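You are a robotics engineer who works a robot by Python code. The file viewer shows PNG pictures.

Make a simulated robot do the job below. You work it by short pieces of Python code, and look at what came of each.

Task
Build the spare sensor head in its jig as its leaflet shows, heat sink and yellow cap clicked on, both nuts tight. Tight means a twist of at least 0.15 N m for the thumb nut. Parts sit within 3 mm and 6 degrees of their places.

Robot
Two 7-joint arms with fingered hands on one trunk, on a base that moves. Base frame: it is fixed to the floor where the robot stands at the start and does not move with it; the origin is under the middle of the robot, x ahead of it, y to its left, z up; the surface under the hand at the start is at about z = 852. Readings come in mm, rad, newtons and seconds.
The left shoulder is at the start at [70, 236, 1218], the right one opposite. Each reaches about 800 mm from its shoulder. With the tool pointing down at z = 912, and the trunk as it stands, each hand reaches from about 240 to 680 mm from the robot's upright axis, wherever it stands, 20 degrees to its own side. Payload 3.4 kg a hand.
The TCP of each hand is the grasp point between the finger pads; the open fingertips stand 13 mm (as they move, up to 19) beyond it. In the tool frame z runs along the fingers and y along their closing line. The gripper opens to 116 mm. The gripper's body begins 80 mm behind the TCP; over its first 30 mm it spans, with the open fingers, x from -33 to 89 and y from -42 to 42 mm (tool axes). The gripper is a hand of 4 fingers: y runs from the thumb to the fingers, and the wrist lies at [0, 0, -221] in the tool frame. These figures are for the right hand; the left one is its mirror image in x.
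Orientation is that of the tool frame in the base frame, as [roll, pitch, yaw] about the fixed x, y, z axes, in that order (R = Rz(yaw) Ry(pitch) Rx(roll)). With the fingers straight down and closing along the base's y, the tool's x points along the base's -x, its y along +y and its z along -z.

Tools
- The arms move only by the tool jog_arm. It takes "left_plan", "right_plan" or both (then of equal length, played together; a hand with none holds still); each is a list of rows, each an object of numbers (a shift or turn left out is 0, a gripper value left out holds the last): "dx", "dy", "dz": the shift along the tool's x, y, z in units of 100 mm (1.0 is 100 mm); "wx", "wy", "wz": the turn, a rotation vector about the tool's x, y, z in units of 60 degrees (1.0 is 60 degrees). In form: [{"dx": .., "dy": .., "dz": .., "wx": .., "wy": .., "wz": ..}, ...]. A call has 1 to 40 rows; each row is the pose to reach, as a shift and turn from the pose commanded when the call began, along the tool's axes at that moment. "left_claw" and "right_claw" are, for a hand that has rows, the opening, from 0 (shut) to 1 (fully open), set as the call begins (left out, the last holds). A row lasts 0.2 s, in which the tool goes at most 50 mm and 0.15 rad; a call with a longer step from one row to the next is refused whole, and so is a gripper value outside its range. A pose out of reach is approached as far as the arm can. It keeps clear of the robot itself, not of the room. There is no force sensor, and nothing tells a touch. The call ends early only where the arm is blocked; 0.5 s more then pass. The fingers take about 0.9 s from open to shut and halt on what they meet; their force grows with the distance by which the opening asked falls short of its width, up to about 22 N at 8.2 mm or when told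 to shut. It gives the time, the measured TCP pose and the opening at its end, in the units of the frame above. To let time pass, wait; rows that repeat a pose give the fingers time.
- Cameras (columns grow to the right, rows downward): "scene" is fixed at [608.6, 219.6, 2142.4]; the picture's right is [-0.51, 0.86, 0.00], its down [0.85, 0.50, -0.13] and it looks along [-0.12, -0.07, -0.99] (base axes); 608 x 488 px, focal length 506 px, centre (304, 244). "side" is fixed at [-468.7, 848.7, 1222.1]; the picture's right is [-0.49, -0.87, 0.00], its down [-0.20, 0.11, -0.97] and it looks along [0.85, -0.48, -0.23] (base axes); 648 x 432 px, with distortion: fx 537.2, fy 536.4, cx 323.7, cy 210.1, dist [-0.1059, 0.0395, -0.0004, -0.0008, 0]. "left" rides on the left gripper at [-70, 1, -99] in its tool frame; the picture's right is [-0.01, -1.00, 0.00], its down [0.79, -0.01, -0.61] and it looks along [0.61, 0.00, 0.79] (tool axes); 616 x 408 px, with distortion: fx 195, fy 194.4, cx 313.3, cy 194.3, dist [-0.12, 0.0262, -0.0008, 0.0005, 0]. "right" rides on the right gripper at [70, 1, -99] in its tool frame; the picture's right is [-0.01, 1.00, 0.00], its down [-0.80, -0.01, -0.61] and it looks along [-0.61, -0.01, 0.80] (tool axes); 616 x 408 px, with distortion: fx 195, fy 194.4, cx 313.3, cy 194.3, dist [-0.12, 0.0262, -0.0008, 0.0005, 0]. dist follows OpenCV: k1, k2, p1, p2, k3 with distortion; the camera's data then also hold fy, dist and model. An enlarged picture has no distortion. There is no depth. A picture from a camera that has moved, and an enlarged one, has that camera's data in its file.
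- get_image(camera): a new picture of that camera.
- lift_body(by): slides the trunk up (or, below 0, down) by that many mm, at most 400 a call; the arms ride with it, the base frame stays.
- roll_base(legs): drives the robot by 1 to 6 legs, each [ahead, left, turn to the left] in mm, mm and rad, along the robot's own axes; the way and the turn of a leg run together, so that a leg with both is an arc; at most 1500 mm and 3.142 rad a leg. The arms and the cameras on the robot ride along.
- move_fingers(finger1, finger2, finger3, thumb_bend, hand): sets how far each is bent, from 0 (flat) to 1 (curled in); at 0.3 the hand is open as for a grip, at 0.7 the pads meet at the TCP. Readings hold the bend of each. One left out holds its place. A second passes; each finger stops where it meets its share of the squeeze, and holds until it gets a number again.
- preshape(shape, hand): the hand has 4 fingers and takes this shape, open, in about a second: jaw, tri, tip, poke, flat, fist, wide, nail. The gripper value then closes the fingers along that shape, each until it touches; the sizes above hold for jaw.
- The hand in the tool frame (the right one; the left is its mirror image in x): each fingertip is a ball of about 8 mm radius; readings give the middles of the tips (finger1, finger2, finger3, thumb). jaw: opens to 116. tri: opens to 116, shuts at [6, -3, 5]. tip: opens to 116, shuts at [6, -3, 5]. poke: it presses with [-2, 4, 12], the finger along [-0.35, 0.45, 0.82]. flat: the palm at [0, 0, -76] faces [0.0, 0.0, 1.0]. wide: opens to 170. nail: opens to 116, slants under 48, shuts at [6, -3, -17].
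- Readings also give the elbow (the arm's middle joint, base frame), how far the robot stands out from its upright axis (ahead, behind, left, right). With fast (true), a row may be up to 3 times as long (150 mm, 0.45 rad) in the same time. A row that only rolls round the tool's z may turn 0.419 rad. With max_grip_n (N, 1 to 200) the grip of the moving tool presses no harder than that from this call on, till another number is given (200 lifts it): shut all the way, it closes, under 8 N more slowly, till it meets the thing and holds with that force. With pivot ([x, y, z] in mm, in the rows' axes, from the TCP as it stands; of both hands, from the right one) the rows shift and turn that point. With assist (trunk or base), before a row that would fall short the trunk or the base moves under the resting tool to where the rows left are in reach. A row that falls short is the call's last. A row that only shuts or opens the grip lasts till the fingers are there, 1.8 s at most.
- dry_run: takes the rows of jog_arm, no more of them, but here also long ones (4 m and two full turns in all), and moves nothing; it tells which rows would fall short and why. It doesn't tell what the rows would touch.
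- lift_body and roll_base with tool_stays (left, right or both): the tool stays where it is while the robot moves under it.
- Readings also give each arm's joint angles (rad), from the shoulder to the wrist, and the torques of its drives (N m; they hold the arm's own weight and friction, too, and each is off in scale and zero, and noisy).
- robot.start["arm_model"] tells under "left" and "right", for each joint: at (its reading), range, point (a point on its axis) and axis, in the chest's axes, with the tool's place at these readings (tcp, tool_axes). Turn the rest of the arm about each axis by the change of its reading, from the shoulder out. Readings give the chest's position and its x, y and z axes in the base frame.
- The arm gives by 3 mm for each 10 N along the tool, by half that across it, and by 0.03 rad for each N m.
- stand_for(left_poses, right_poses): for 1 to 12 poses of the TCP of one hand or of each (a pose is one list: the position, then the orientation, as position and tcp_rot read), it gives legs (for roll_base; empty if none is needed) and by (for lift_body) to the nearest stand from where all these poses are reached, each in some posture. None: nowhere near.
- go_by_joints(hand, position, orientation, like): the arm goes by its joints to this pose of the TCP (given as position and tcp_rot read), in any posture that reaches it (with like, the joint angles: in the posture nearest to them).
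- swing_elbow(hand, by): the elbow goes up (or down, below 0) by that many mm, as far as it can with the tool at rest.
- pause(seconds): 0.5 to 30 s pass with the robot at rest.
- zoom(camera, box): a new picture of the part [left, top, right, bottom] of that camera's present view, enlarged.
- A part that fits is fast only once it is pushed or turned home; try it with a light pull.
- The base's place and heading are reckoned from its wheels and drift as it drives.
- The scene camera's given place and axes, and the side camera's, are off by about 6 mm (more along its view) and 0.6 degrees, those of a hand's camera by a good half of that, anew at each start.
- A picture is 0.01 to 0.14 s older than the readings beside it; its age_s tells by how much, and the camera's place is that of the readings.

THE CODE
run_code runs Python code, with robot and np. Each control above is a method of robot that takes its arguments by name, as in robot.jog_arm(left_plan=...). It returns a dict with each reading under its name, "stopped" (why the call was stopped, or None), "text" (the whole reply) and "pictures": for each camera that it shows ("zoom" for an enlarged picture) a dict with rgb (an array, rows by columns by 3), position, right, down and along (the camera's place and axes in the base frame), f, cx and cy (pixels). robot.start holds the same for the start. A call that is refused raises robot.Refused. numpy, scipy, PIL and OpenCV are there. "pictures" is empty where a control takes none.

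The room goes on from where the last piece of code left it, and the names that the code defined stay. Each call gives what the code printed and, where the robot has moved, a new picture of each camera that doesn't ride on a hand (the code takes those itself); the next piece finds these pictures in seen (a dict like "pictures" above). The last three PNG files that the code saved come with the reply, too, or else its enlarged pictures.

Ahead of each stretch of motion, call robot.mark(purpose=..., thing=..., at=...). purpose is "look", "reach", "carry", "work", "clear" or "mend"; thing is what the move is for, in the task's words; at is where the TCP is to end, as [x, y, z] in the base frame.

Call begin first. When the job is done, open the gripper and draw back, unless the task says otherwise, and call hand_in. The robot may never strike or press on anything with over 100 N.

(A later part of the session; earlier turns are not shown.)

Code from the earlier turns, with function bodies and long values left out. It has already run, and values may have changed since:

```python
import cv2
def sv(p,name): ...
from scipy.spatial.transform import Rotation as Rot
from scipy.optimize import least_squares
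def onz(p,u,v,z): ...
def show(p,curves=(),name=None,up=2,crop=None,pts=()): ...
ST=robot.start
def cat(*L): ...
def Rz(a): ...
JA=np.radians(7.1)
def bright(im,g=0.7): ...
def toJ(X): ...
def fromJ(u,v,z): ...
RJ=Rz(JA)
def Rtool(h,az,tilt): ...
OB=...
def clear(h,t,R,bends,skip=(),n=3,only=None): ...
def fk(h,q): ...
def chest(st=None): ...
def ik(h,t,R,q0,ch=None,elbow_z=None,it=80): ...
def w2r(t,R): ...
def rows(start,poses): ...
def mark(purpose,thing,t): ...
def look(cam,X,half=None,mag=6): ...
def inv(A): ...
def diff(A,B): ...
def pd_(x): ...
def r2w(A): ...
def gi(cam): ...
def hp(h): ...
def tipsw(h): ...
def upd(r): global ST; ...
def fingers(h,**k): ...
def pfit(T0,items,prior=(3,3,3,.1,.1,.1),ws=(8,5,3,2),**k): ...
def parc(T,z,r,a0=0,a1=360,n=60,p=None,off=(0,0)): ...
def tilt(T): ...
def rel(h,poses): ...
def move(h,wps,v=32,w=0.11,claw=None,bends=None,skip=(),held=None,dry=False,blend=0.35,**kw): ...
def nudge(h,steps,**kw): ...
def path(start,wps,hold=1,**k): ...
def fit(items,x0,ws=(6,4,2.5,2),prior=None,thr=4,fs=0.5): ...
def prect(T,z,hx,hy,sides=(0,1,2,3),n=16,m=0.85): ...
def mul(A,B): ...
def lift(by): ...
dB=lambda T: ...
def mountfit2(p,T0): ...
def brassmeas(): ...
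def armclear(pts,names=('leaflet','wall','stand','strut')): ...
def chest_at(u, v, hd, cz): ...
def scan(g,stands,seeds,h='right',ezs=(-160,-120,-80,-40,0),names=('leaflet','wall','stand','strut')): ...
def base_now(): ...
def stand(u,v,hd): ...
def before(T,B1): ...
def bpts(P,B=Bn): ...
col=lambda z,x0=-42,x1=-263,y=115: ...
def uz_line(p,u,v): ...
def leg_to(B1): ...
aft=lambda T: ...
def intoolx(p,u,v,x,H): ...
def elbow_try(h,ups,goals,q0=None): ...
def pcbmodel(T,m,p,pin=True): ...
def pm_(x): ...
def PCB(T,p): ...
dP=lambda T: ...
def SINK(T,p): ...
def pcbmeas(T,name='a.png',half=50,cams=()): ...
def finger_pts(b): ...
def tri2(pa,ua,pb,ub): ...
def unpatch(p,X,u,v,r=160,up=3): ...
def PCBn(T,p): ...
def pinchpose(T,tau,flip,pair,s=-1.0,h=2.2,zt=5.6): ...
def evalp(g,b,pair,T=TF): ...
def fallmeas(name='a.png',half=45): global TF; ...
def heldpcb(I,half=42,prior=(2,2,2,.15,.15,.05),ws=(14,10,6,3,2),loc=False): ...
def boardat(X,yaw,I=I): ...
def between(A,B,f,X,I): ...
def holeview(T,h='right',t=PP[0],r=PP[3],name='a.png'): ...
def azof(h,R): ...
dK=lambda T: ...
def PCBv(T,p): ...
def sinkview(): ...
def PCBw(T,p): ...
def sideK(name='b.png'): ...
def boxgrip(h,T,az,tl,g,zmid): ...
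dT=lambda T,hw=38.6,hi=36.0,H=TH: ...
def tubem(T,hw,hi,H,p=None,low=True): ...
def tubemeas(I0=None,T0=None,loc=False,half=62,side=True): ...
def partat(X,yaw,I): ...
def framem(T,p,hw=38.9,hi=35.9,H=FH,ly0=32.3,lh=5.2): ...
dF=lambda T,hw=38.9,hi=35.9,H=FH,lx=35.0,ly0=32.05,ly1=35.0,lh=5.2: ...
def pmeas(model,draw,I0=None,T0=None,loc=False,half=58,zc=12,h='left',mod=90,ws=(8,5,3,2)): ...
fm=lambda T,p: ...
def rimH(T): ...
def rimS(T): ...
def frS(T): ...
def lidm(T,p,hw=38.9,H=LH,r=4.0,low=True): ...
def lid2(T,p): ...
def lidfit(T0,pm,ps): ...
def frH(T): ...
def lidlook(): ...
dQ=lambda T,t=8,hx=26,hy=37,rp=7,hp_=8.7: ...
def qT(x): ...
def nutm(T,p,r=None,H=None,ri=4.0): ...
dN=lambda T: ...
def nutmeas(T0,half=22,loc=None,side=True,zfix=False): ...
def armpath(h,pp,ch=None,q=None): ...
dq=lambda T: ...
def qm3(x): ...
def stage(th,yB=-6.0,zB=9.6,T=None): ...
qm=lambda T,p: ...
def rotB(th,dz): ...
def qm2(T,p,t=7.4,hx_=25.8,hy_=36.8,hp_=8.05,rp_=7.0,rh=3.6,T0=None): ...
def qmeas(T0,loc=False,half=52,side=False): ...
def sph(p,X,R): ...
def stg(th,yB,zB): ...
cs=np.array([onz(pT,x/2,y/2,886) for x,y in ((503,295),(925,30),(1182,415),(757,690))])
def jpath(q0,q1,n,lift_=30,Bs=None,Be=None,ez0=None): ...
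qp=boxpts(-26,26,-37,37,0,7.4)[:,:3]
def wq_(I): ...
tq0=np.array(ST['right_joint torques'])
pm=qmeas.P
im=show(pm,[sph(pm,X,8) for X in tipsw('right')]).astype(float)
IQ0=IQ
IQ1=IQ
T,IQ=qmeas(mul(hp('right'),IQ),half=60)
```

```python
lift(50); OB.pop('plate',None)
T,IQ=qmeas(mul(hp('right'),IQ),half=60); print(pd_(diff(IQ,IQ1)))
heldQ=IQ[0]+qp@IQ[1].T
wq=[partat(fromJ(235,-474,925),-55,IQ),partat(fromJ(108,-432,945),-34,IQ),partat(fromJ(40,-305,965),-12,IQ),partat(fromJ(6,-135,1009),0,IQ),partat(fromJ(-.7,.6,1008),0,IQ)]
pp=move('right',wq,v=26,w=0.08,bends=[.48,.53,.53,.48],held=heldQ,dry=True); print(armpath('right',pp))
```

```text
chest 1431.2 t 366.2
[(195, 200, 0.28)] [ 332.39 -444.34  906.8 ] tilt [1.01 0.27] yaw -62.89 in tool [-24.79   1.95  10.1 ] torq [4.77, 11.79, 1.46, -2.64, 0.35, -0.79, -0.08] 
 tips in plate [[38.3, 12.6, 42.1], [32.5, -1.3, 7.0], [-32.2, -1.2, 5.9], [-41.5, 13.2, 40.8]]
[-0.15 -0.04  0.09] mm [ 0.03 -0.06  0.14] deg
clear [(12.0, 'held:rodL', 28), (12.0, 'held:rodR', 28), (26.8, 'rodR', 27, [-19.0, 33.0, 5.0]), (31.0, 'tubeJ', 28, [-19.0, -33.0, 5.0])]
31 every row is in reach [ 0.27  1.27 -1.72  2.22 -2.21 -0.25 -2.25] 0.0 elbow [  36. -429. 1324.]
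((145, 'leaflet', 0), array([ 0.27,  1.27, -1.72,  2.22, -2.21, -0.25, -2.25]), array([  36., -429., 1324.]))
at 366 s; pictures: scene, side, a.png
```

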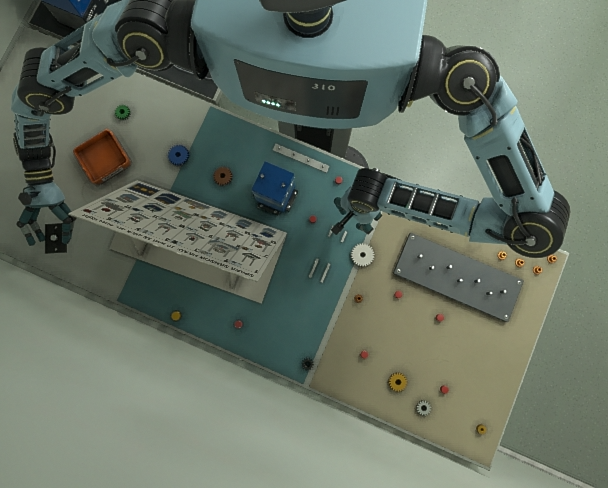

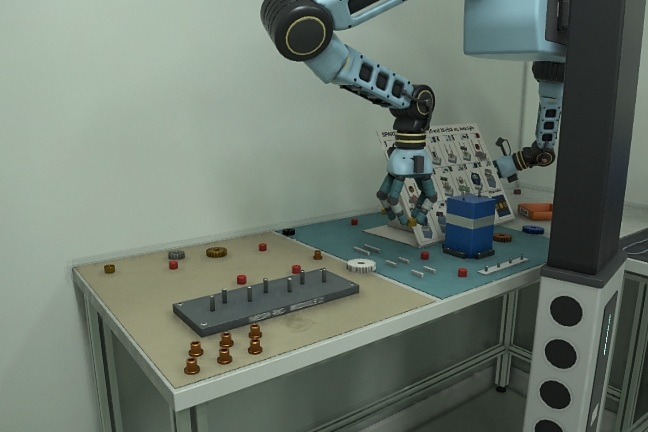

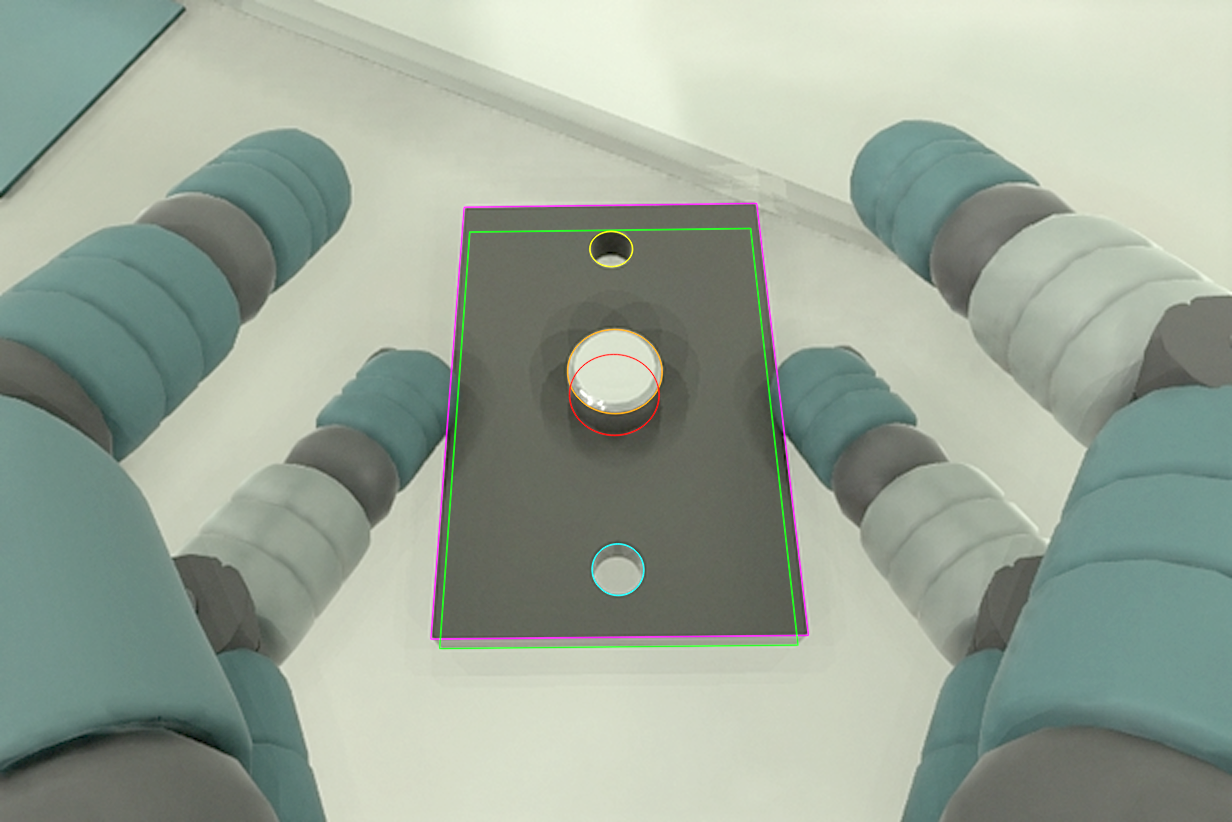

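```python
IQ2=IQ
move('right',wq,v=28,w=0.085)
print(ST['right_bend'],ST['right_fingertips'])
T,IQ=qmeas(mul(hp('right'),IQ),half=60,side=True); print(pd_(diff(IQ,IQ2)))
```

```text
right 29 rows t=372.9 at [  -1.14    4.09 1035.45] err [0.83 2.68 0.33] mm [-0.05 -0.07  0.15] deg grip 65.4 elbow [  35. -424. 1328.] chest 1431.2 q [ 0.26  1.27 -1.71  2.23 -2.23 -0.25 -2.23]
[0.48, 0.57, 0.6, 0.47] [[18.8, 40.3, 4.4], [-18.5, 26.9, 5.1], [-18.6, -21.3, 5.2], [17.8, -39.5, 5.2]]
[(48, 200, 0.5)] [   1.14    1.27 1013.87] tilt [-7.68  0.57] yaw 1.34 in tool [-20.83   2.23   6.32] torq [1.99, 6.36, 0.58, 4.87, -0.29, -0.73, -0.06] 
 tips in plate [[42.9, 13.3, 31.7], [24.8, -0.7, -0.7], [-23.0, 0.4, 5.6], [-36.3, 15.3, 41.0]]
[ 3.96  0.27 -3.78] mm [-2.09 -0.61 -7.42] deg
at 373 s; pictures: scene, side, a.png, b.png
```

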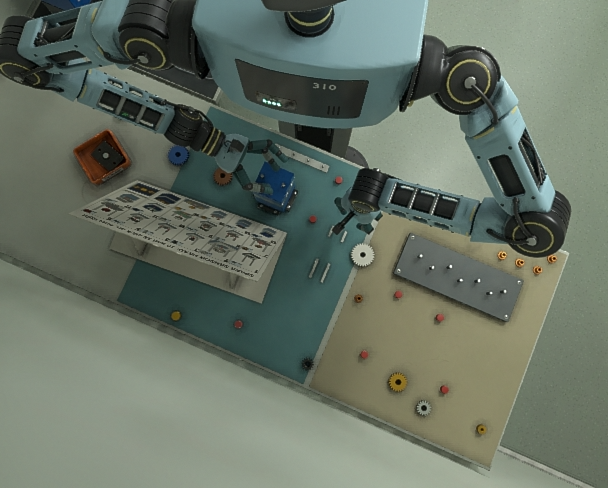

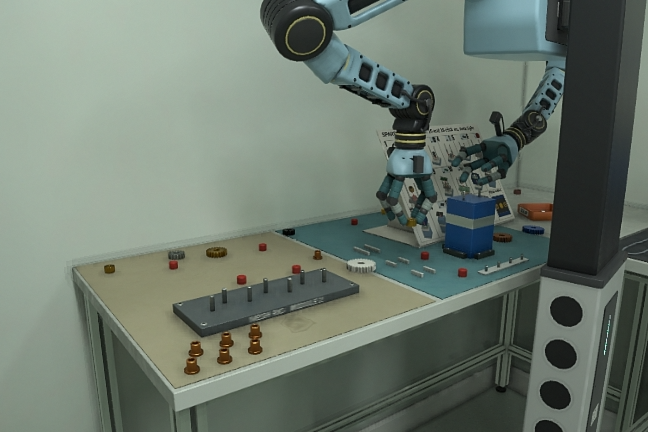

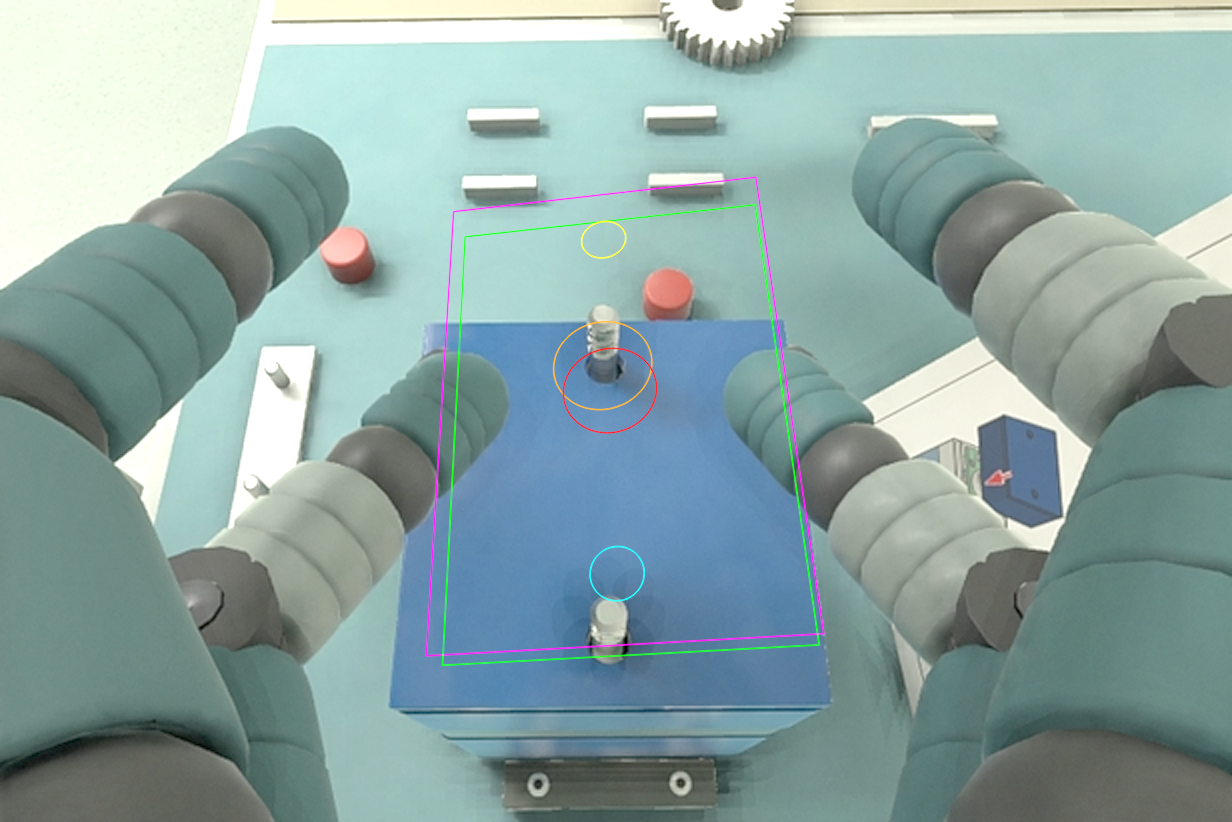

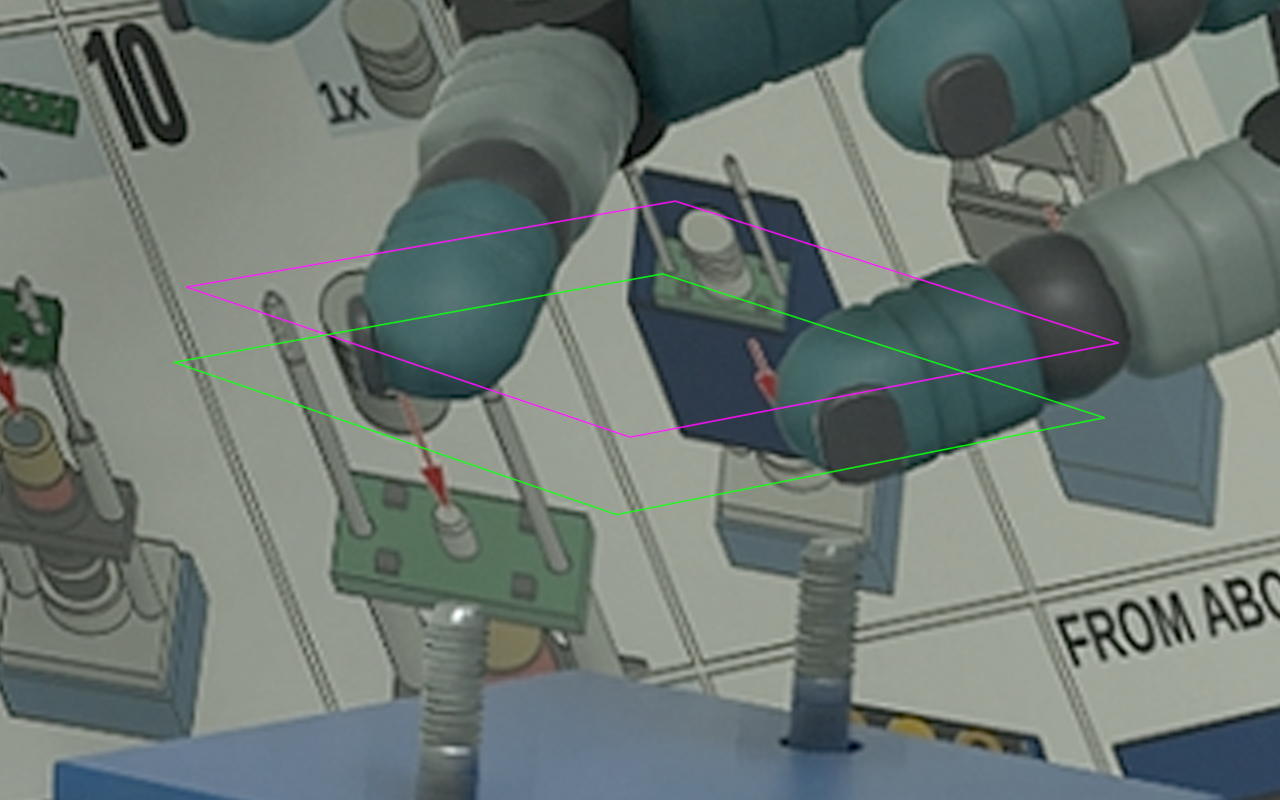

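```python
f=gi('scene'); X=fromJ(95,-453,870); p=look('scene',X,half=36); pT2=p
im=show(p,[np.r_[cs,cs[:1]]]).astype(float); sv(np.clip((im/255)**0.6*300,0,255).astype(np.uint8),'a.png')
f=gi('side'); p=look('side',X,half=30); im=show(p,[np.r_[cs,cs[:1]]]).astype(float); sv(np.clip((im/255)**0.7*300,0,255).astype(np.uint8),'b.png'); pT3=p
f=gi('right'); sv(bright(cv2.resize(f['rgb'],None,fx=2,fy=2)),'c.png')
```

```text
at 373 s; pictures: a.png, b.png, c.png
```

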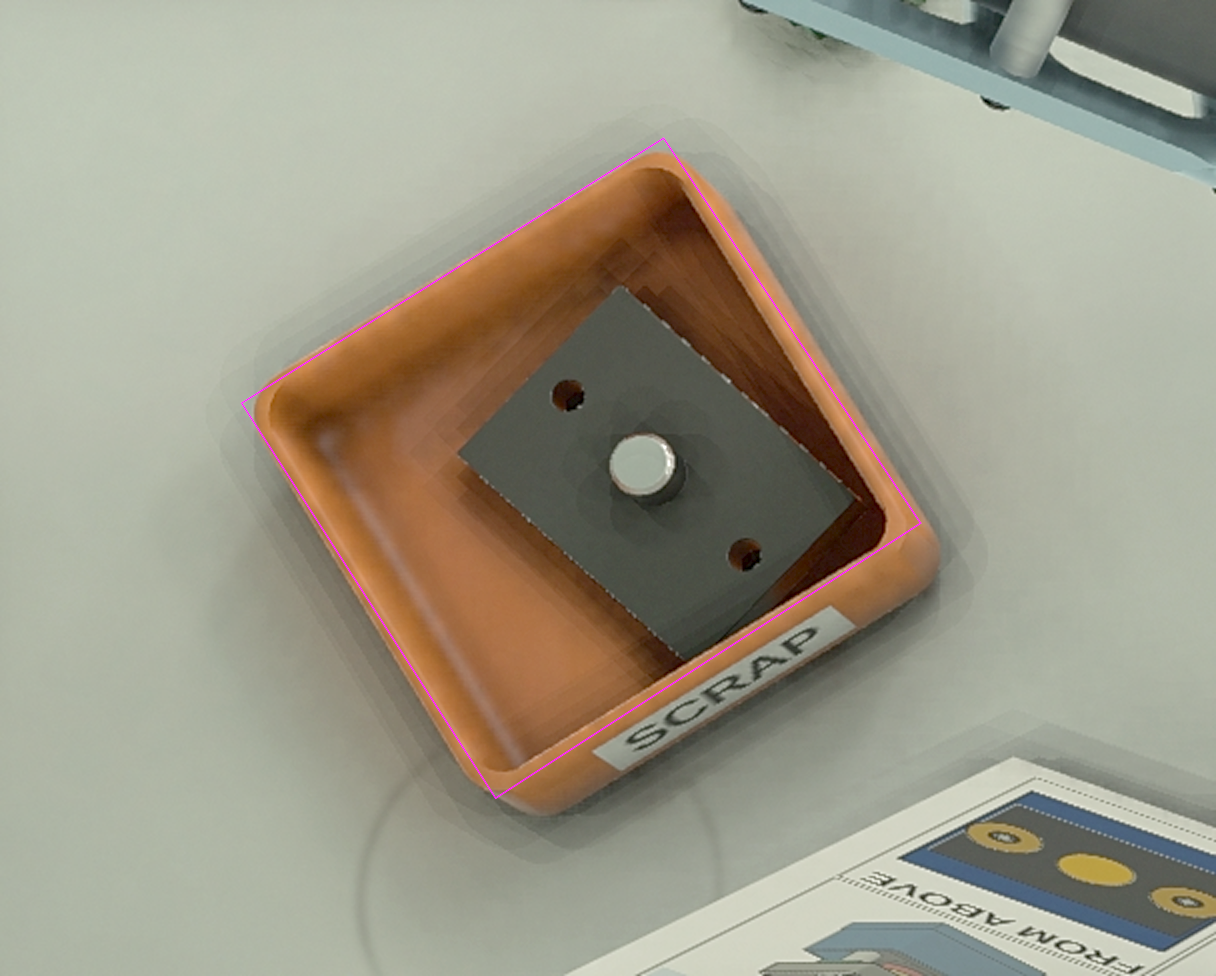

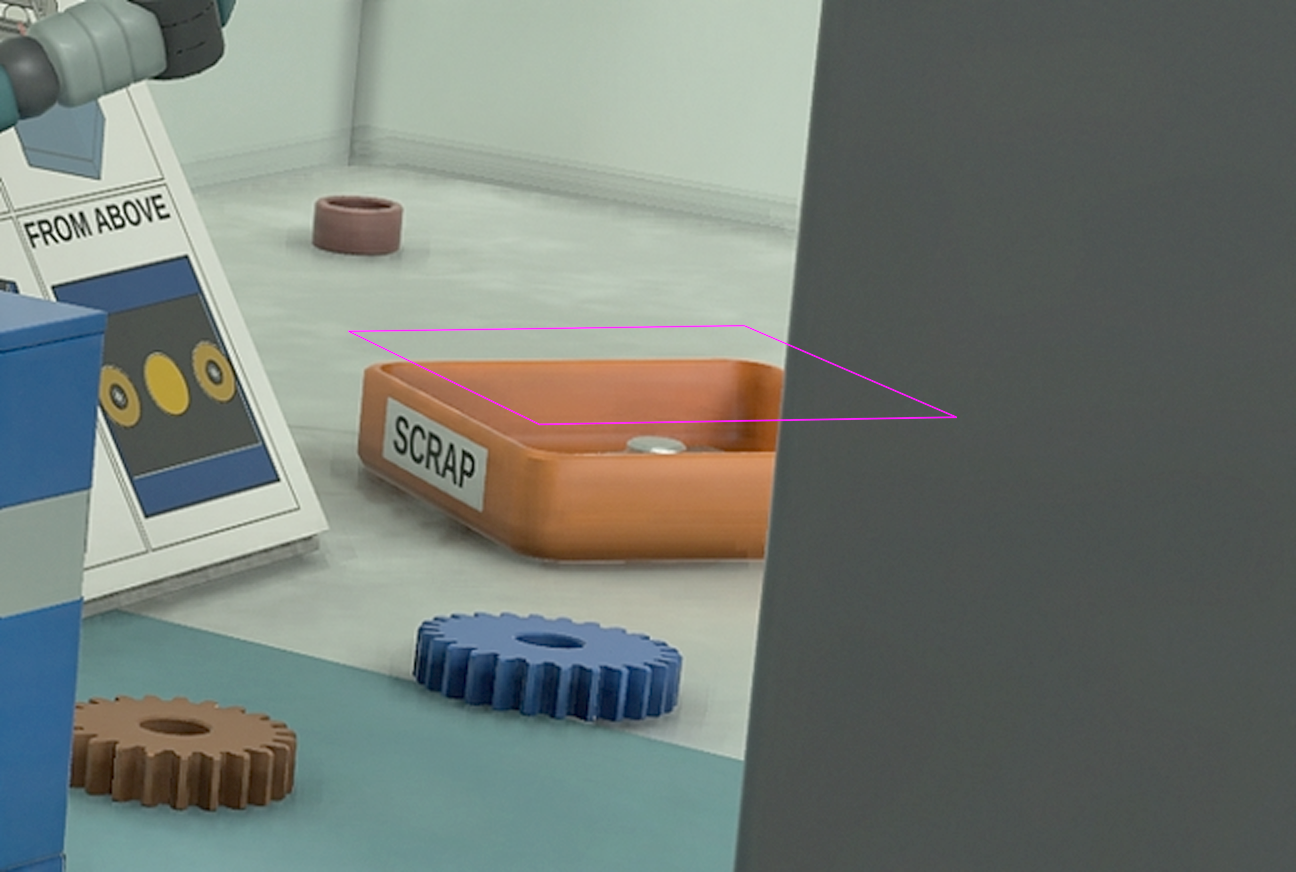

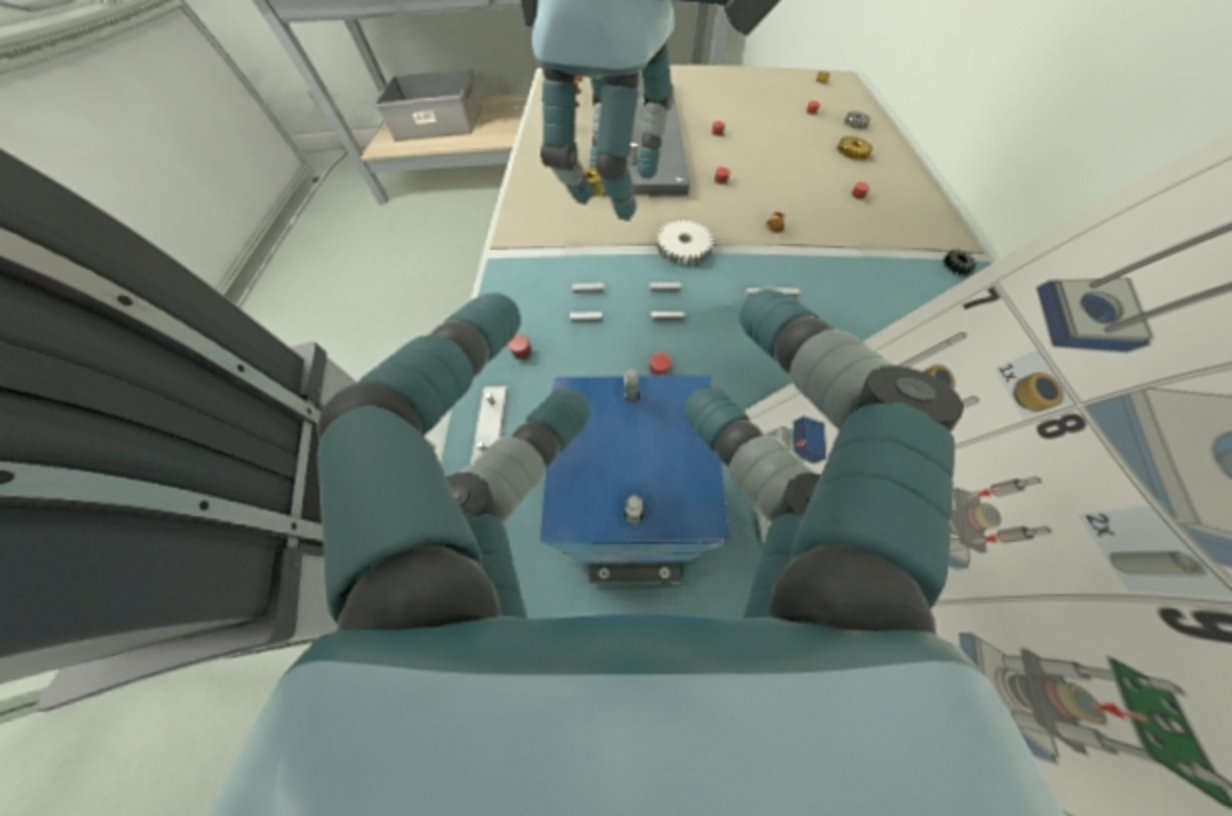

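```python
p=pT2; ZT=877.4
cs=np.array([onz(p,x/2,y/2,ZT) for x,y in ((246,404),(664,141),(918,521),(499,796))]); c=cs.mean(0); d=(cs[1]-cs[0])+(cs[2]-cs[3]); print([toJ(a).round(1) for a in cs])
def rsq(T,hx,r,z,n=14,arc=True):
    P=[];Tn=[]
    for k in range(4):
        Rk=T[1]@Rz(k*np.pi/2)
        for s in np.linspace(-hx+r,hx-r,n): P.append(T[0]+Rk@[hx,s,z])
        if arc:
            for a in np.linspace(0,np.pi/2,6)[1:-1]: P.append(T[0]+Rk@[hx-r+r*np.cos(a),hx-r+r*np.sin(a),z])
    return np.array(P+P[:1])
TT=(np.r_[c[:2],850.],Rz(np.arctan2(d[1],d[0]))); hxT=np.linalg.norm(d)/4; print(toJ(TT[0]),np.degrees(np.arctan2(d[1],d[0])-JA),hxT)
A_=onz(p,568/2,395/2,860.5); B_=onz(p,745/2,555/2,860.5); d=B_-A_; print(np.linalg.norm(d))
T0=(np.r_[((A_+B_)/2)[:2],853.],Rz(np.arctan2(d[1],d[0])-np.pi/2))
Tq=pfit(T0,[(p,lambda T:cat(prect(T,7.4,25.8,36.8,n=24),parc(T,7.4,3.6,off=(0,27.5),n=20),parc(T,7.4,3.6,off=(0,-27.5),n=20),parc(T,15.45,7,n=40)))],prior=(3,3,.3,.05,.05,.1),ws=(5,3,2),thr=1.5)
print(fit.info,toJ(Tq[0]),tilt(Tq),np.degrees(np.arctan2(Tq[1][1,1],Tq[1][0,1])-JA))
cur=dq(Tq)+[rsq(TT,hxT,9,27.4),rsq(TT,hxT-3.5,6,27.4),rsq(TT,hxT,9,0)]
im=show(p,cur).astype(float); sv(np.clip((im/255)**0.6*300,0,255).astype(np.uint8),'a.png')
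im=show(pT3,cur).astype(float); sv(np.clip((im/255)**0.7*300,0,255).astype(np.uint8),'b.png')
```

```text
[array([ 110.1, -530.7,  877.4]), array([  19.7, -473.3,  877.4]), array([  75.2, -383.6,  877.4]), array([ 166.9, -440. ,  877.4])]
[  92.98 -456.9   850.  ] 147.9917117701028 53.68421829417108
55.26358826148851
[(143, 176, 0.41)] [  86.37 -449.62  853.03] [0.36 0.19] 71.75300749291583
at 373 s; pictures: a.png, b.png
```

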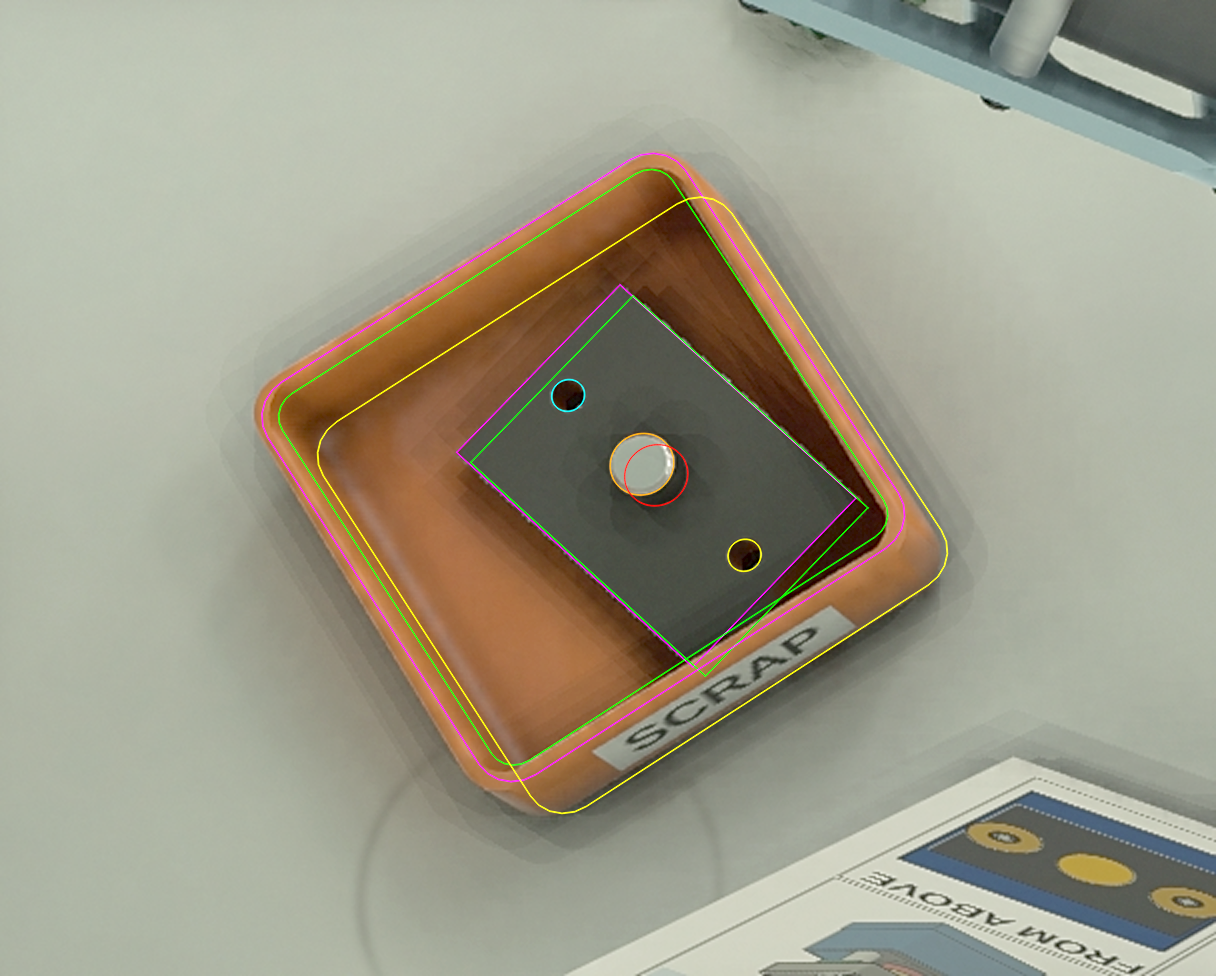

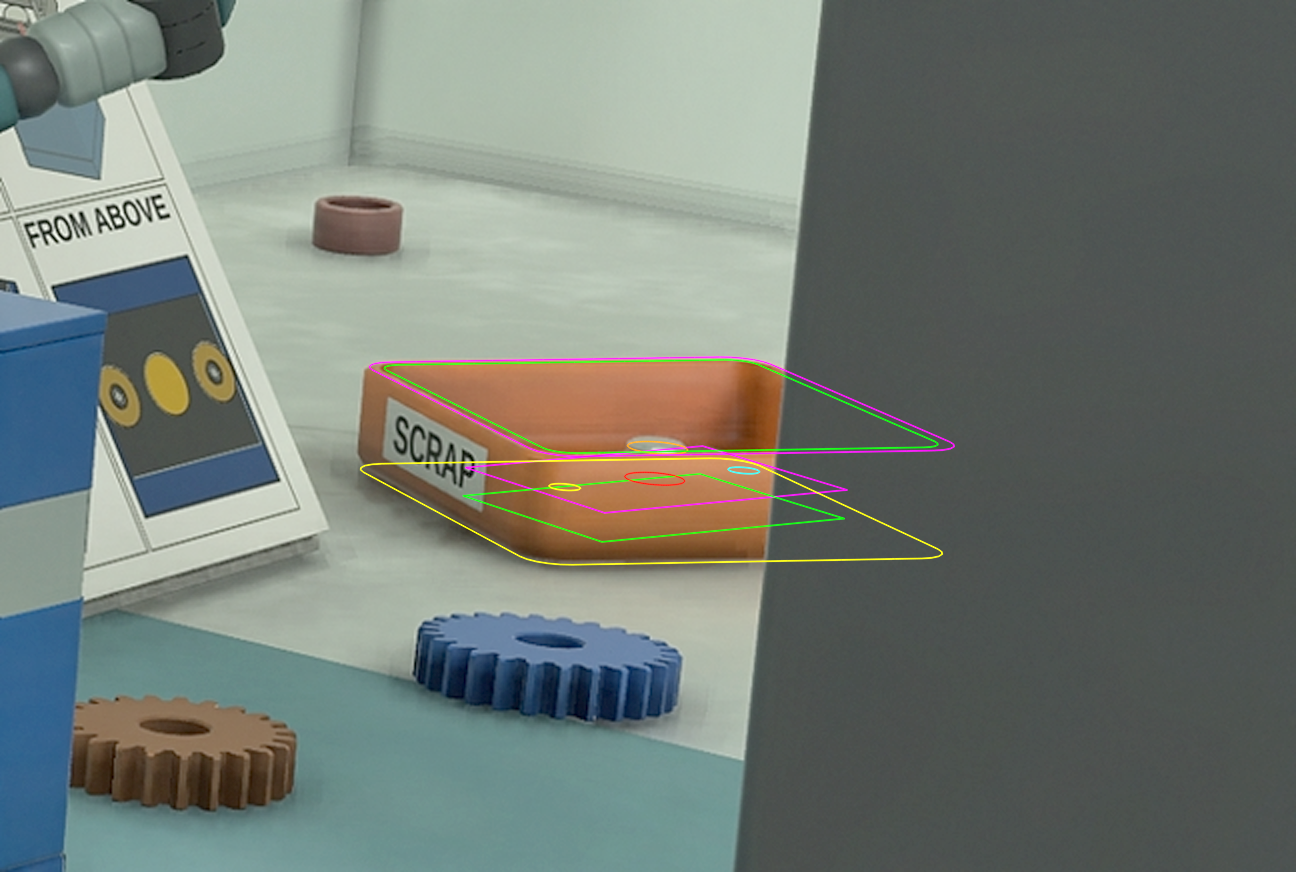

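```python
def traysdf(P,T=None):
    T=T or TT; L=(P-T[0])@T[1]; a=np.abs(L[:,:2])-(52.1-7.5)
    d2=np.abs(np.linalg.norm(np.maximum(a,0),axis=1)+np.minimum(a.max(1),0)-7.5)-1.9; dz=L[:,2]-27.4
    return np.where((d2>0)&(dz>0),np.hypot(d2,dz),np.maximum(d2,dz))
OB['tray']=traysdf
from scipy.spatial import ConvexHull
rim=rsq(TT,52.1,7.5,27.4,n=90)
def support(Tp):
    L=(rim-Tp[0])@Tp[1]; m=(np.abs(L[:,0])<25.8)&(np.abs(L[:,1])<36.8)
    if m.sum()<4: return -9
    try: return -ConvexHull(L[m,:2]).equations[:,2].max()
    except Exception: return -9
def faceG(Tp,yc,zb=3.7):
    R=Rtool('right',np.degrees(np.arctan2(Tp[1][1,1],Tp[1][0,1])-JA),0); return Tp[0]+Tp[1]@[0,yc,zb]+[0,0,5.2],R
res=[]
for rot in (0,10,20,30):
    best=None
    for du in range(28,58,2):
        for dv in range(-490,-450,2):
            Tp=(fromJ(du,dv,877.4),Rz(np.radians(rot))@Rz(JA+np.radians(71.75-90))); s=support(Tp)
            if s<7: continue
            for yc in (-6,-3,0,3,6):
                tips=np.array([Tp[0]+Tp[1]@[sx*x,yc+sy*19,3.7] for sx in(1,-1) for sy in (1,-1) for x in (32,36,40)]); cl=traysdf(tips).min()-8
                sc=min(s*.5,cl)
                if best is None or sc>best[0]: best=(round(sc,1),rot,du,dv,yc,round(s,1),round(cl,1))
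    print(best)
pin=Tq[0]+[0,0,0.6]
for az in (58,65,72,80,90,103):
    R=Rtool('right',az,0); Gk=(pin+[0,0,7.4+9.5]-R@[-19,0,5.2],R); print(az,clear('right',*Gk,[.69,.645,.645,.69],skip=('table',),n=2))
```

```text
(np.float64(5.8), 0, 42, -462, 6, np.float64(11.6), np.float64(6.3))
(np.float64(6.6), 10, 42, -468, 6, np.float64(13.2), np.float64(6.7))
(np.float64(7.4), 20, 42, -468, 0, np.float64(14.8), np.float64(8.2))
(np.float64(7.4), 30, 42, -468, -6, np.float64(14.8), np.float64(8.3))
58 [(6.4, 'tray', [19.0, 15.0, -3.0]), (57.2, 'o14', [19.0, 32.0, -27.0])]
65 [(4.8, 'tray', [19.0, 15.0, -3.0]), (58.9, 'o14', [19.0, 38.0, -35.0])]
72 [(3.8, 'tray', [19.0, 17.0, -5.0]), (61.3, 'o14', [19.0, 38.0, -35.0])]
80 [(3.2, 'tray', [19.0, 17.0, -5.0]), (65.1, 'o14', [19.0, 38.0, -35.0])]
90 [(3.5, 'tray', [19.0, 17.0, -5.0]), (66.9, 'o14', [-19.0, 42.0, -36.0])]
103 [(5.3, 'tray', [19.0, 19.0, -8.0]), (66.8, 'o14', [-19.0, 42.0, -36.0])]
at 373 s; pictures: none, as the robot has not moved
```

```python
R=Rtool('right',65,0); Gk=(pin+[0,0,7.4+9.5]-R@[-19,0,5.2],R); Gpre=(Gk[0]+[0,0,24],R)
H=hp('right'); q0=ik('right',*w2r(*H),np.array(ST['right_joint angles']),None)[0]
sols=[]
for ez in (1380,1340,1300):
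    s=q0.copy(); s[4:]=[-1.4,0.9,0.4]; s[3]=1.5
    qq,e,pts=ik('right',*w2r(*Gpre),s,None,elbow_z=ez); print(qq.round(2),round(e,1),toJ(r2w((pts[3],np.eye(3)))[0]).round(0)); sols.append(qq)
def jpath2(q0,q1,Xw,n,wr=lambda e:e,roll=lambda e:e,off=np.zeros(3)):
    # TCP follows the polyline Xw (world), wrist joints are interpolated
    Xw=np.array(Xw); L=np.r_[0,np.cumsum(np.linalg.norm(np.diff(Xw,axis=0),axis=1))]; 
    from scipy.interpolate import PchipInterpolator
    f=PchipInterpolator(L/L[-1],Xw); out=[]; qq=q0.copy(); c,Cx=chest()
    for s in np.linspace(0,1,n+1)[1:]:
        e=s*s*(3-2*s)*.6+s*.4; qi=q0+(q1-q0)*e; qi[4:6]=q0[4:6]+(q1-q0)[4:6]*wr(e); qi[6]=q0[6]+(q1-q0)[6]*roll(e)
        Xr=w2r(f(e),np.eye(3))[0]
        def res(x):
            p,Rq,pts,ax=fk('right',np.r_[x,qi[4:]]); return np.r_[(Cx@(p+Rq@off)+c-Xr),(x-qi[:4])*[3,3,30,3]]
        x=least_squares(res,qq[:4]).x; qq=np.r_[x,qi[4:]]; p,Rq,pts,ax=fk('right',qq)
        out.append((r2w((Cx@p+c,Cx@Rq)),qq.copy()))
    return out
q1=sols[1]
J=jpath2(q0,q1,[H[0],fromJ(8,-90,1045),fromJ(35,-230,1000),fromJ(62,-380,945),Gpre[0]+[0,0,18],Gpre[0]],28)
pp=[j[0] for j in J]; pp[-1]=Gpre; pp.append(Gpre)
for (t,R_),qq in J[::2]: print(toJ(t).round(0),qq.round(2),(RJ.T@R_[:,2]).round(2),toJ(t-221*R_[:,2]).round(0),[c_[:2] for c_ in clear('right',t,R_,[.69,.62,.62,.69],n=2)])
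q,C=rel('right',pp)
print(robot.dry_run(right_plan=rows(C,q))['text'][:500])
print(max(np.linalg.norm(diff(a,b)[3:]) for a,b in zip(pp[1:],pp[:-1])),max(np.linalg.norm(diff(a,b)[:3]) for a,b in zip(pp[1:],pp[:-1])))
```

```text
[ 1.77  2.06 -2.55  1.68 -1.9   0.63  0.53] 116.6 [ -94. -457. 1384.]
[ 1.97  2.29 -2.55  1.67 -2.03  0.83  0.4 ] 92.6 [-137. -435. 1343.]
[ 2.13  2.47 -2.55  1.65 -2.16  1.    0.27] 48.8 [-161. -404. 1302.]
[  -1.   -5. 1037.] [ 0.27  1.3  -1.71  2.25 -2.21 -0.22 -2.2 ] [-0.    0.9  -0.43] [   0. -204. 1134.] [(24.0, 'rodR'), (33.1, 'tubeJ')]
[   1.  -28. 1042.] [ 0.32  1.4  -1.74  2.32 -2.2  -0.17 -2.08] [-0.01  0.87 -0.5 ] [   4. -220. 1152.] [(20.8, 'rodR'), (35.6, 'tubeJ')]
[   4.  -59. 1044.] [ 0.39  1.53 -1.8   2.38 -2.19 -0.11 -1.92] [-0.02  0.81 -0.58] [   8. -239. 1173.] [(40.7, 'rodR'), (46.0, 'tubeJ')]
[   9.  -95. 1045.] [ 0.46  1.66 -1.86  2.44 -2.17 -0.03 -1.73] [-0.01  0.74 -0.67] [  10. -258. 1194.] [(69.3, 'rodR'), (74.8, 'tubeJ')]
[  15. -135. 1038.] [ 0.56  1.77 -1.93  2.46 -2.16  0.06 -1.52] [ 0.01  0.64 -0.77] [  14. -277. 1207.] [(93.7, 'rodR'), (96.2, 'tubeJ')]
[  24. -177. 1022.] [ 0.66  1.84 -2.    2.43 -2.14  0.15 -1.29] [ 0.02  0.54 -0.84] [  21. -295. 1208.] [(118.0, 'leaflet'), (122.4, 'tubeJ')]
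[  33. -221. 1003.] [ 0.78  1.88 -2.08  2.37 -2.13  0.25 -1.05] [ 0.02  0.42 -0.91] [  30. -315. 1203.] [(104.4, 'leaflet'), (116.8, 'o13')]
[  41. -265.  987.] [ 0.9   1.91 -2.16  2.3  -2.11  0.35 -0.8 ] [ 0.01  0.31 -0.95] [  39. -334. 1197.] [(90.6, 'leaflet'), (104.4, 'o13')]
[  49. -309.  971.] [ 1.03  1.92 -2.24  2.22 -2.1   0.44 -0.56] [-0.01  0.21 -0.98] [  51. -354. 1187.] [(77.9, 'leaflet'), (93.0, 'o13')]
[  57. -351.  955.] [ 1.15  1.9  -2.32  2.11 -2.08  0.54 -0.33] [-0.04  0.1  -0.99] [  66. -374. 1175.] [(65.2, 'tray'), (69.1, 'leaflet')]
[  64. -391.  942.] [ 1.26  1.86 -2.39  2.   -2.07  0.62 -0.12] [-0.09  0.   -1.  ] [  83. -392. 1162.] [(50.1, 'tray'), (59.9, 'leaflet')]
[  72. -436.  934.] [ 1.35  1.81 -2.45  1.88 -2.05  0.7   0.07] [-0.13 -0.1  -0.99] [ 102. -413. 1151.] [(41.3, 'tray'), (63.5, 'leaflet')]
[  78. -463.  924.] [ 1.37  1.68 -2.5   1.77 -2.04  0.76  0.23] [-0.21 -0.21 -0.96] [ 123. -417. 1135.] [(38.9, 'tray'), (51.7, 'table')]
[  78. -467.  910.] [ 1.3   1.48 -2.54  1.69 -2.03  0.81  0.35] [-0.28 -0.32 -0.9 ] [ 140. -396. 1109.] [(28.0, 'tray'), (34.1, 'table')]
right hand would fall short: row 28, 29 (row 28: joint 3, 5 at its end (1 is at the shoulder); short by 10.0 mm and 4.852 rad; another posture of the arm reaches the last pose; with assist the robot looks for a place from which the rows are in reach)
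right fingertips at the last pose, as now bent (base frame): [[475.0, -471.0, 895.0], [499.0, -439.0, 895.0], [546.0, -454.0, 895.0], [551.0, -495.0, 895.0]]
0.9826595113899053 24.25711229773125
at 373 s; pictures: scene, side
```

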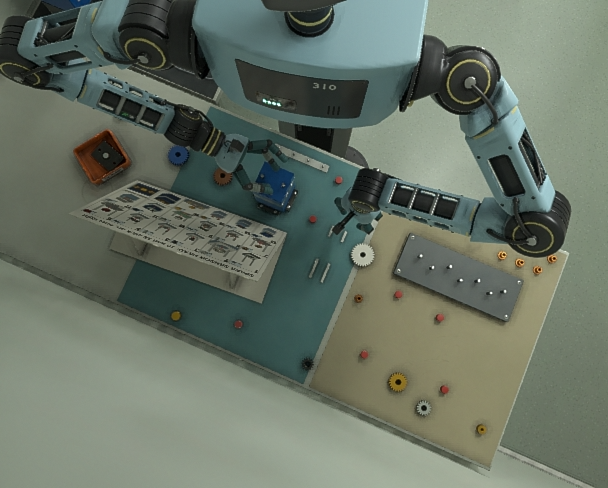

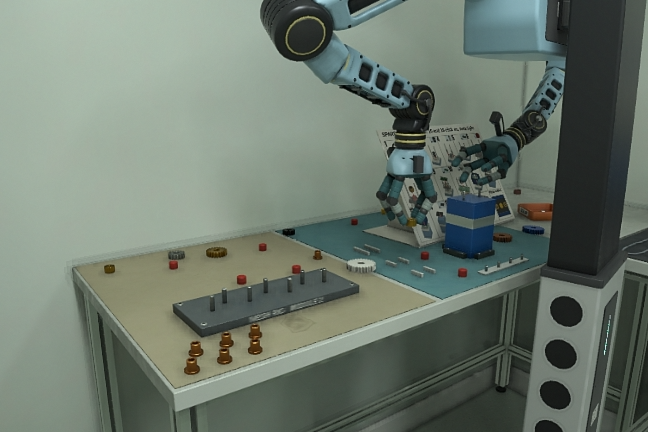

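```python
qq=np.array([0.82,1.13,-1.57,0.89,-1.35,0.85,-2.11])
for s in np.linspace(0,1,20):
    t=fromJ(340,-437,915)*(1-s)+Gpre[0]*s; qq,e,pts=ik('right',*w2r(t,Rtool('right',205-140*s,0)),qq,None)
print(qq.round(2),e,toJ(r2w((pts[3],np.eye(3)))[0]).round(0))
base=qq.copy(); sols=[]
for d3 in (-0.6,-0.3,0,0.3,0.6,0.9):
    Xr=w2r(*Gpre); c,Cx=chest()
    def res(x):
        p,Rq,pts,ax=fk('right',x); return np.r_[Cx@p+c-Xr[0],200*Rot.from_matrix(Cx@Rq@Xr[1].T).as_rotvec(),(x[2]-base[2]-d3)*30]
    x=least_squares(res,base).x; pts=fk('right',x)[2]; sols.append(x); print(x.round(2),toJ(r2w((Cx@pts[3]+c,np.eye(3)))[0]).round(0))
```

```text
[ 0.53  1.64 -1.89  1.65 -1.66  0.2   0.74] 1.0993290482035765e-06 [  13. -457. 1419.]
[ 1.19  1.69 -2.49  1.65 -1.7   0.27  0.71] [  -4. -461. 1415.]
[ 0.85  1.65 -2.19  1.65 -1.67  0.23  0.73] [   7. -459. 1417.]
[ 0.53  1.64 -1.89  1.65 -1.66  0.2   0.74] [  13. -457. 1419.]
[ 0.21  1.64 -1.59  1.65 -1.65  0.18  0.75] [  19. -456. 1420.]
[-0.11  1.64 -1.29  1.65 -1.63  0.17  0.76] [  24. -455. 1421.]
[-0.43  1.65 -0.99  1.65 -1.62  0.14  0.77] [  30. -453. 1422.]
at 373 s; pictures: none, as the robot has not moved
```

```python
q1=sols[2]
J=jpath2(q0,q1,[H[0],fromJ(8,-90,1045),fromJ(35,-230,1000),fromJ(62,-380,945),Gpre[0]+[0,0,14],Gpre[0]],28)
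pp=[j[0] for j in J]; pp[-1]=Gpre; pp.append(Gpre)
for (t,R_),qq in J[::2]+J[-1:]: print(toJ(t).round(0),qq.round(2),(RJ.T@R_[:,2]).round(2),toJ(t-221*R_[:,2]).round(0),[c_[:2] for c_ in clear('right',t,R_,[.69,.62,.62,.69],n=2)])
q,C=rel('right',pp)
print(robot.dry_run(right_plan=rows(C,q))['text'][:500])
print(max(np.linalg.norm(diff(a,b)[3:]) for a,b in zip(pp[1:],pp[:-1])),max(np.linalg.norm(diff(a,b)[:3]) for a,b in zip(pp[1:],pp[:-1])))
# the later steps
Rr=Rz(np.radians(15)); Tp=(fromJ(42,-468,877.4),Rr@Rz(JA+np.radians(71.75-90))); Gs=(Tp[0]+[0,0,16.9]-Rr@Gk[1]@[-19,0,5.2],Rr@Gk[1]); Gf=faceG(Tp,3); If=mul(inv(Gf),Tp)
later=[Gk,(Gk[0]+[0,0,30],Gk[1]),(Gs[0]+[0,0,6],Gs[1]),Gs,Gf,(Gf[0]+[0,0,30],Gf[1]),partat(fromJ(65,-400,935),0,If),partat(fromJ(78,-290,950),0,If),partat(fromJ(60,-140,985),0,If),partat(fromJ(20,-70,1014),0,If),partat(fromJ(-.7,.6,1006),0,If),partat(fromJ(-.7,.6,980),0,If)]
pl=pp[1::2]+path(Gpre,later,v=60,w=0.2); print(len(pl)); q_,C_=rel('right',pl); print(robot.dry_run(right_plan=rows(C_,q_))['text'][:400])
```

```text
[  -1.   -4. 1037.] [ 0.26  1.3  -1.69  2.25 -2.2  -0.23 -2.2 ] [ 0.    0.9  -0.43] [  -1. -204. 1133.] [(23.6, 'rodR'), (32.8, 'tubeJ')]
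[   1.  -28. 1042.] [ 0.26  1.4  -1.7   2.3  -2.17 -0.21 -2.06] [ 0.01  0.88 -0.48] [  -1. -222. 1148.] [(19.5, 'rodR'), (34.8, 'tubeJ')]
[   4.  -59. 1044.] [ 0.27  1.52 -1.72  2.36 -2.14 -0.18 -1.88] [ 0.02  0.83 -0.55] [  -1. -243. 1167.] [(39.2, 'rodR'), (45.0, 'tubeJ')]
[   9.  -94. 1045.] [ 0.28  1.65 -1.73  2.41 -2.1  -0.15 -1.67] [ 0.04  0.77 -0.64] [   0. -265. 1185.] [(68.6, 'rodR'), (73.7, 'tubeJ')]
[  15. -134. 1038.] [ 0.3   1.75 -1.75  2.42 -2.06 -0.12 -1.43] [ 0.05  0.69 -0.72] [   3. -287. 1197.] [(95.8, 'rodR'), (97.4, 'tubeJ')]
[  24. -176. 1022.] [ 0.33  1.81 -1.76  2.38 -2.01 -0.08 -1.16] [ 0.07  0.6  -0.79] [   9. -309. 1197.] [(119.7, 'leaflet'), (123.2, 'tubeJ')]
[  33. -220. 1004.] [ 0.36  1.84 -1.78  2.32 -1.96 -0.04 -0.89] [ 0.08  0.51 -0.86] [  16. -333. 1193.] [(106.3, 'leaflet'), (117.7, 'o13')]
[  41. -264.  988.] [ 0.39  1.85 -1.8   2.25 -1.91  0.   -0.61] [ 0.08  0.42 -0.9 ] [  23. -356. 1188.] [(94.2, 'leaflet'), (104.9, 'o13')]
[  49. -307.  972.] [ 0.42  1.85 -1.82  2.16 -1.86  0.04 -0.34] [ 0.08  0.33 -0.94] [  32. -380. 1180.] [(82.0, 'leaflet'), (92.5, 'o13')]
[  56. -349.  956.] [ 0.46  1.83 -1.84  2.06 -1.81  0.08 -0.08] [ 0.07  0.24 -0.97] [  41. -403. 1170.] [(65.2, 'tray'), (72.3, 'leaflet')]
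[  63. -388.  942.] [ 0.48  1.8  -1.85  1.95 -1.76  0.12  0.16] [ 0.06  0.16 -0.98] [  50. -425. 1160.] [(48.2, 'tray'), (66.4, 'leaflet')]
[  72. -432.  933.] [ 0.51  1.77 -1.87  1.84 -1.72  0.15  0.38] [ 0.05  0.08 -1.  ] [  60. -449. 1153.] [(42.7, 'tray'), (65.4, 'table')]
[  77. -461.  922.] [ 0.52  1.73 -1.88  1.75 -1.69  0.18  0.56] [ 0.04  0.02 -1.  ] [  69. -466. 1143.] [(34.4, 'tray'), (56.4, 'table')]
[  78. -467.  909.] [ 0.53  1.68 -1.89  1.68 -1.67  0.2   0.69] [ 0.01  0.   -1.  ] [  75. -468. 1130.] [(21.7, 'tray'), (43.7, 'table')]
[  78. -467.  900.] [ 0.53  1.64 -1.89  1.65 -1.66  0.2   0.74] [ 0.  0. -1.] [  78. -467. 1121.] [(14.1, 'tray'), (34.5, 'table')]
right hand would fall short: row 24 (row 24: the arm is stretched; short by 12.0 mm and 3.822 rad; another posture of the arm reaches the last pose; with assist the robot looks for a place from which the rows are in reach)
right fingertips at the last pose, as now bent (base frame): [[475.0, -471.0, 895.0], [499.0, -439.0, 895.0], [546.0, -454.0, 895.0], [551.0, -495.0, 895.0]]
0.17243496370906736 24.148238125439036
31
right hand would fall short: row 12, 13, 14, 15, 16, 17, 18, 19, 20, 21, 22, 23, 24, 25, 26, 27, 28, 29, 30, 31 (row 12: the arm is stretched; short by 25.0 mm and 3.526 rad; another posture of the arm reaches the last pose; with assist the robot looks for a place from which the rows are in reach)
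right fingertips at the last pose, as now bent (base frame): [[343.0, -32.0, 984.0], [351.0, 7.0, 985
at 373 s; pictures: scene, side
```

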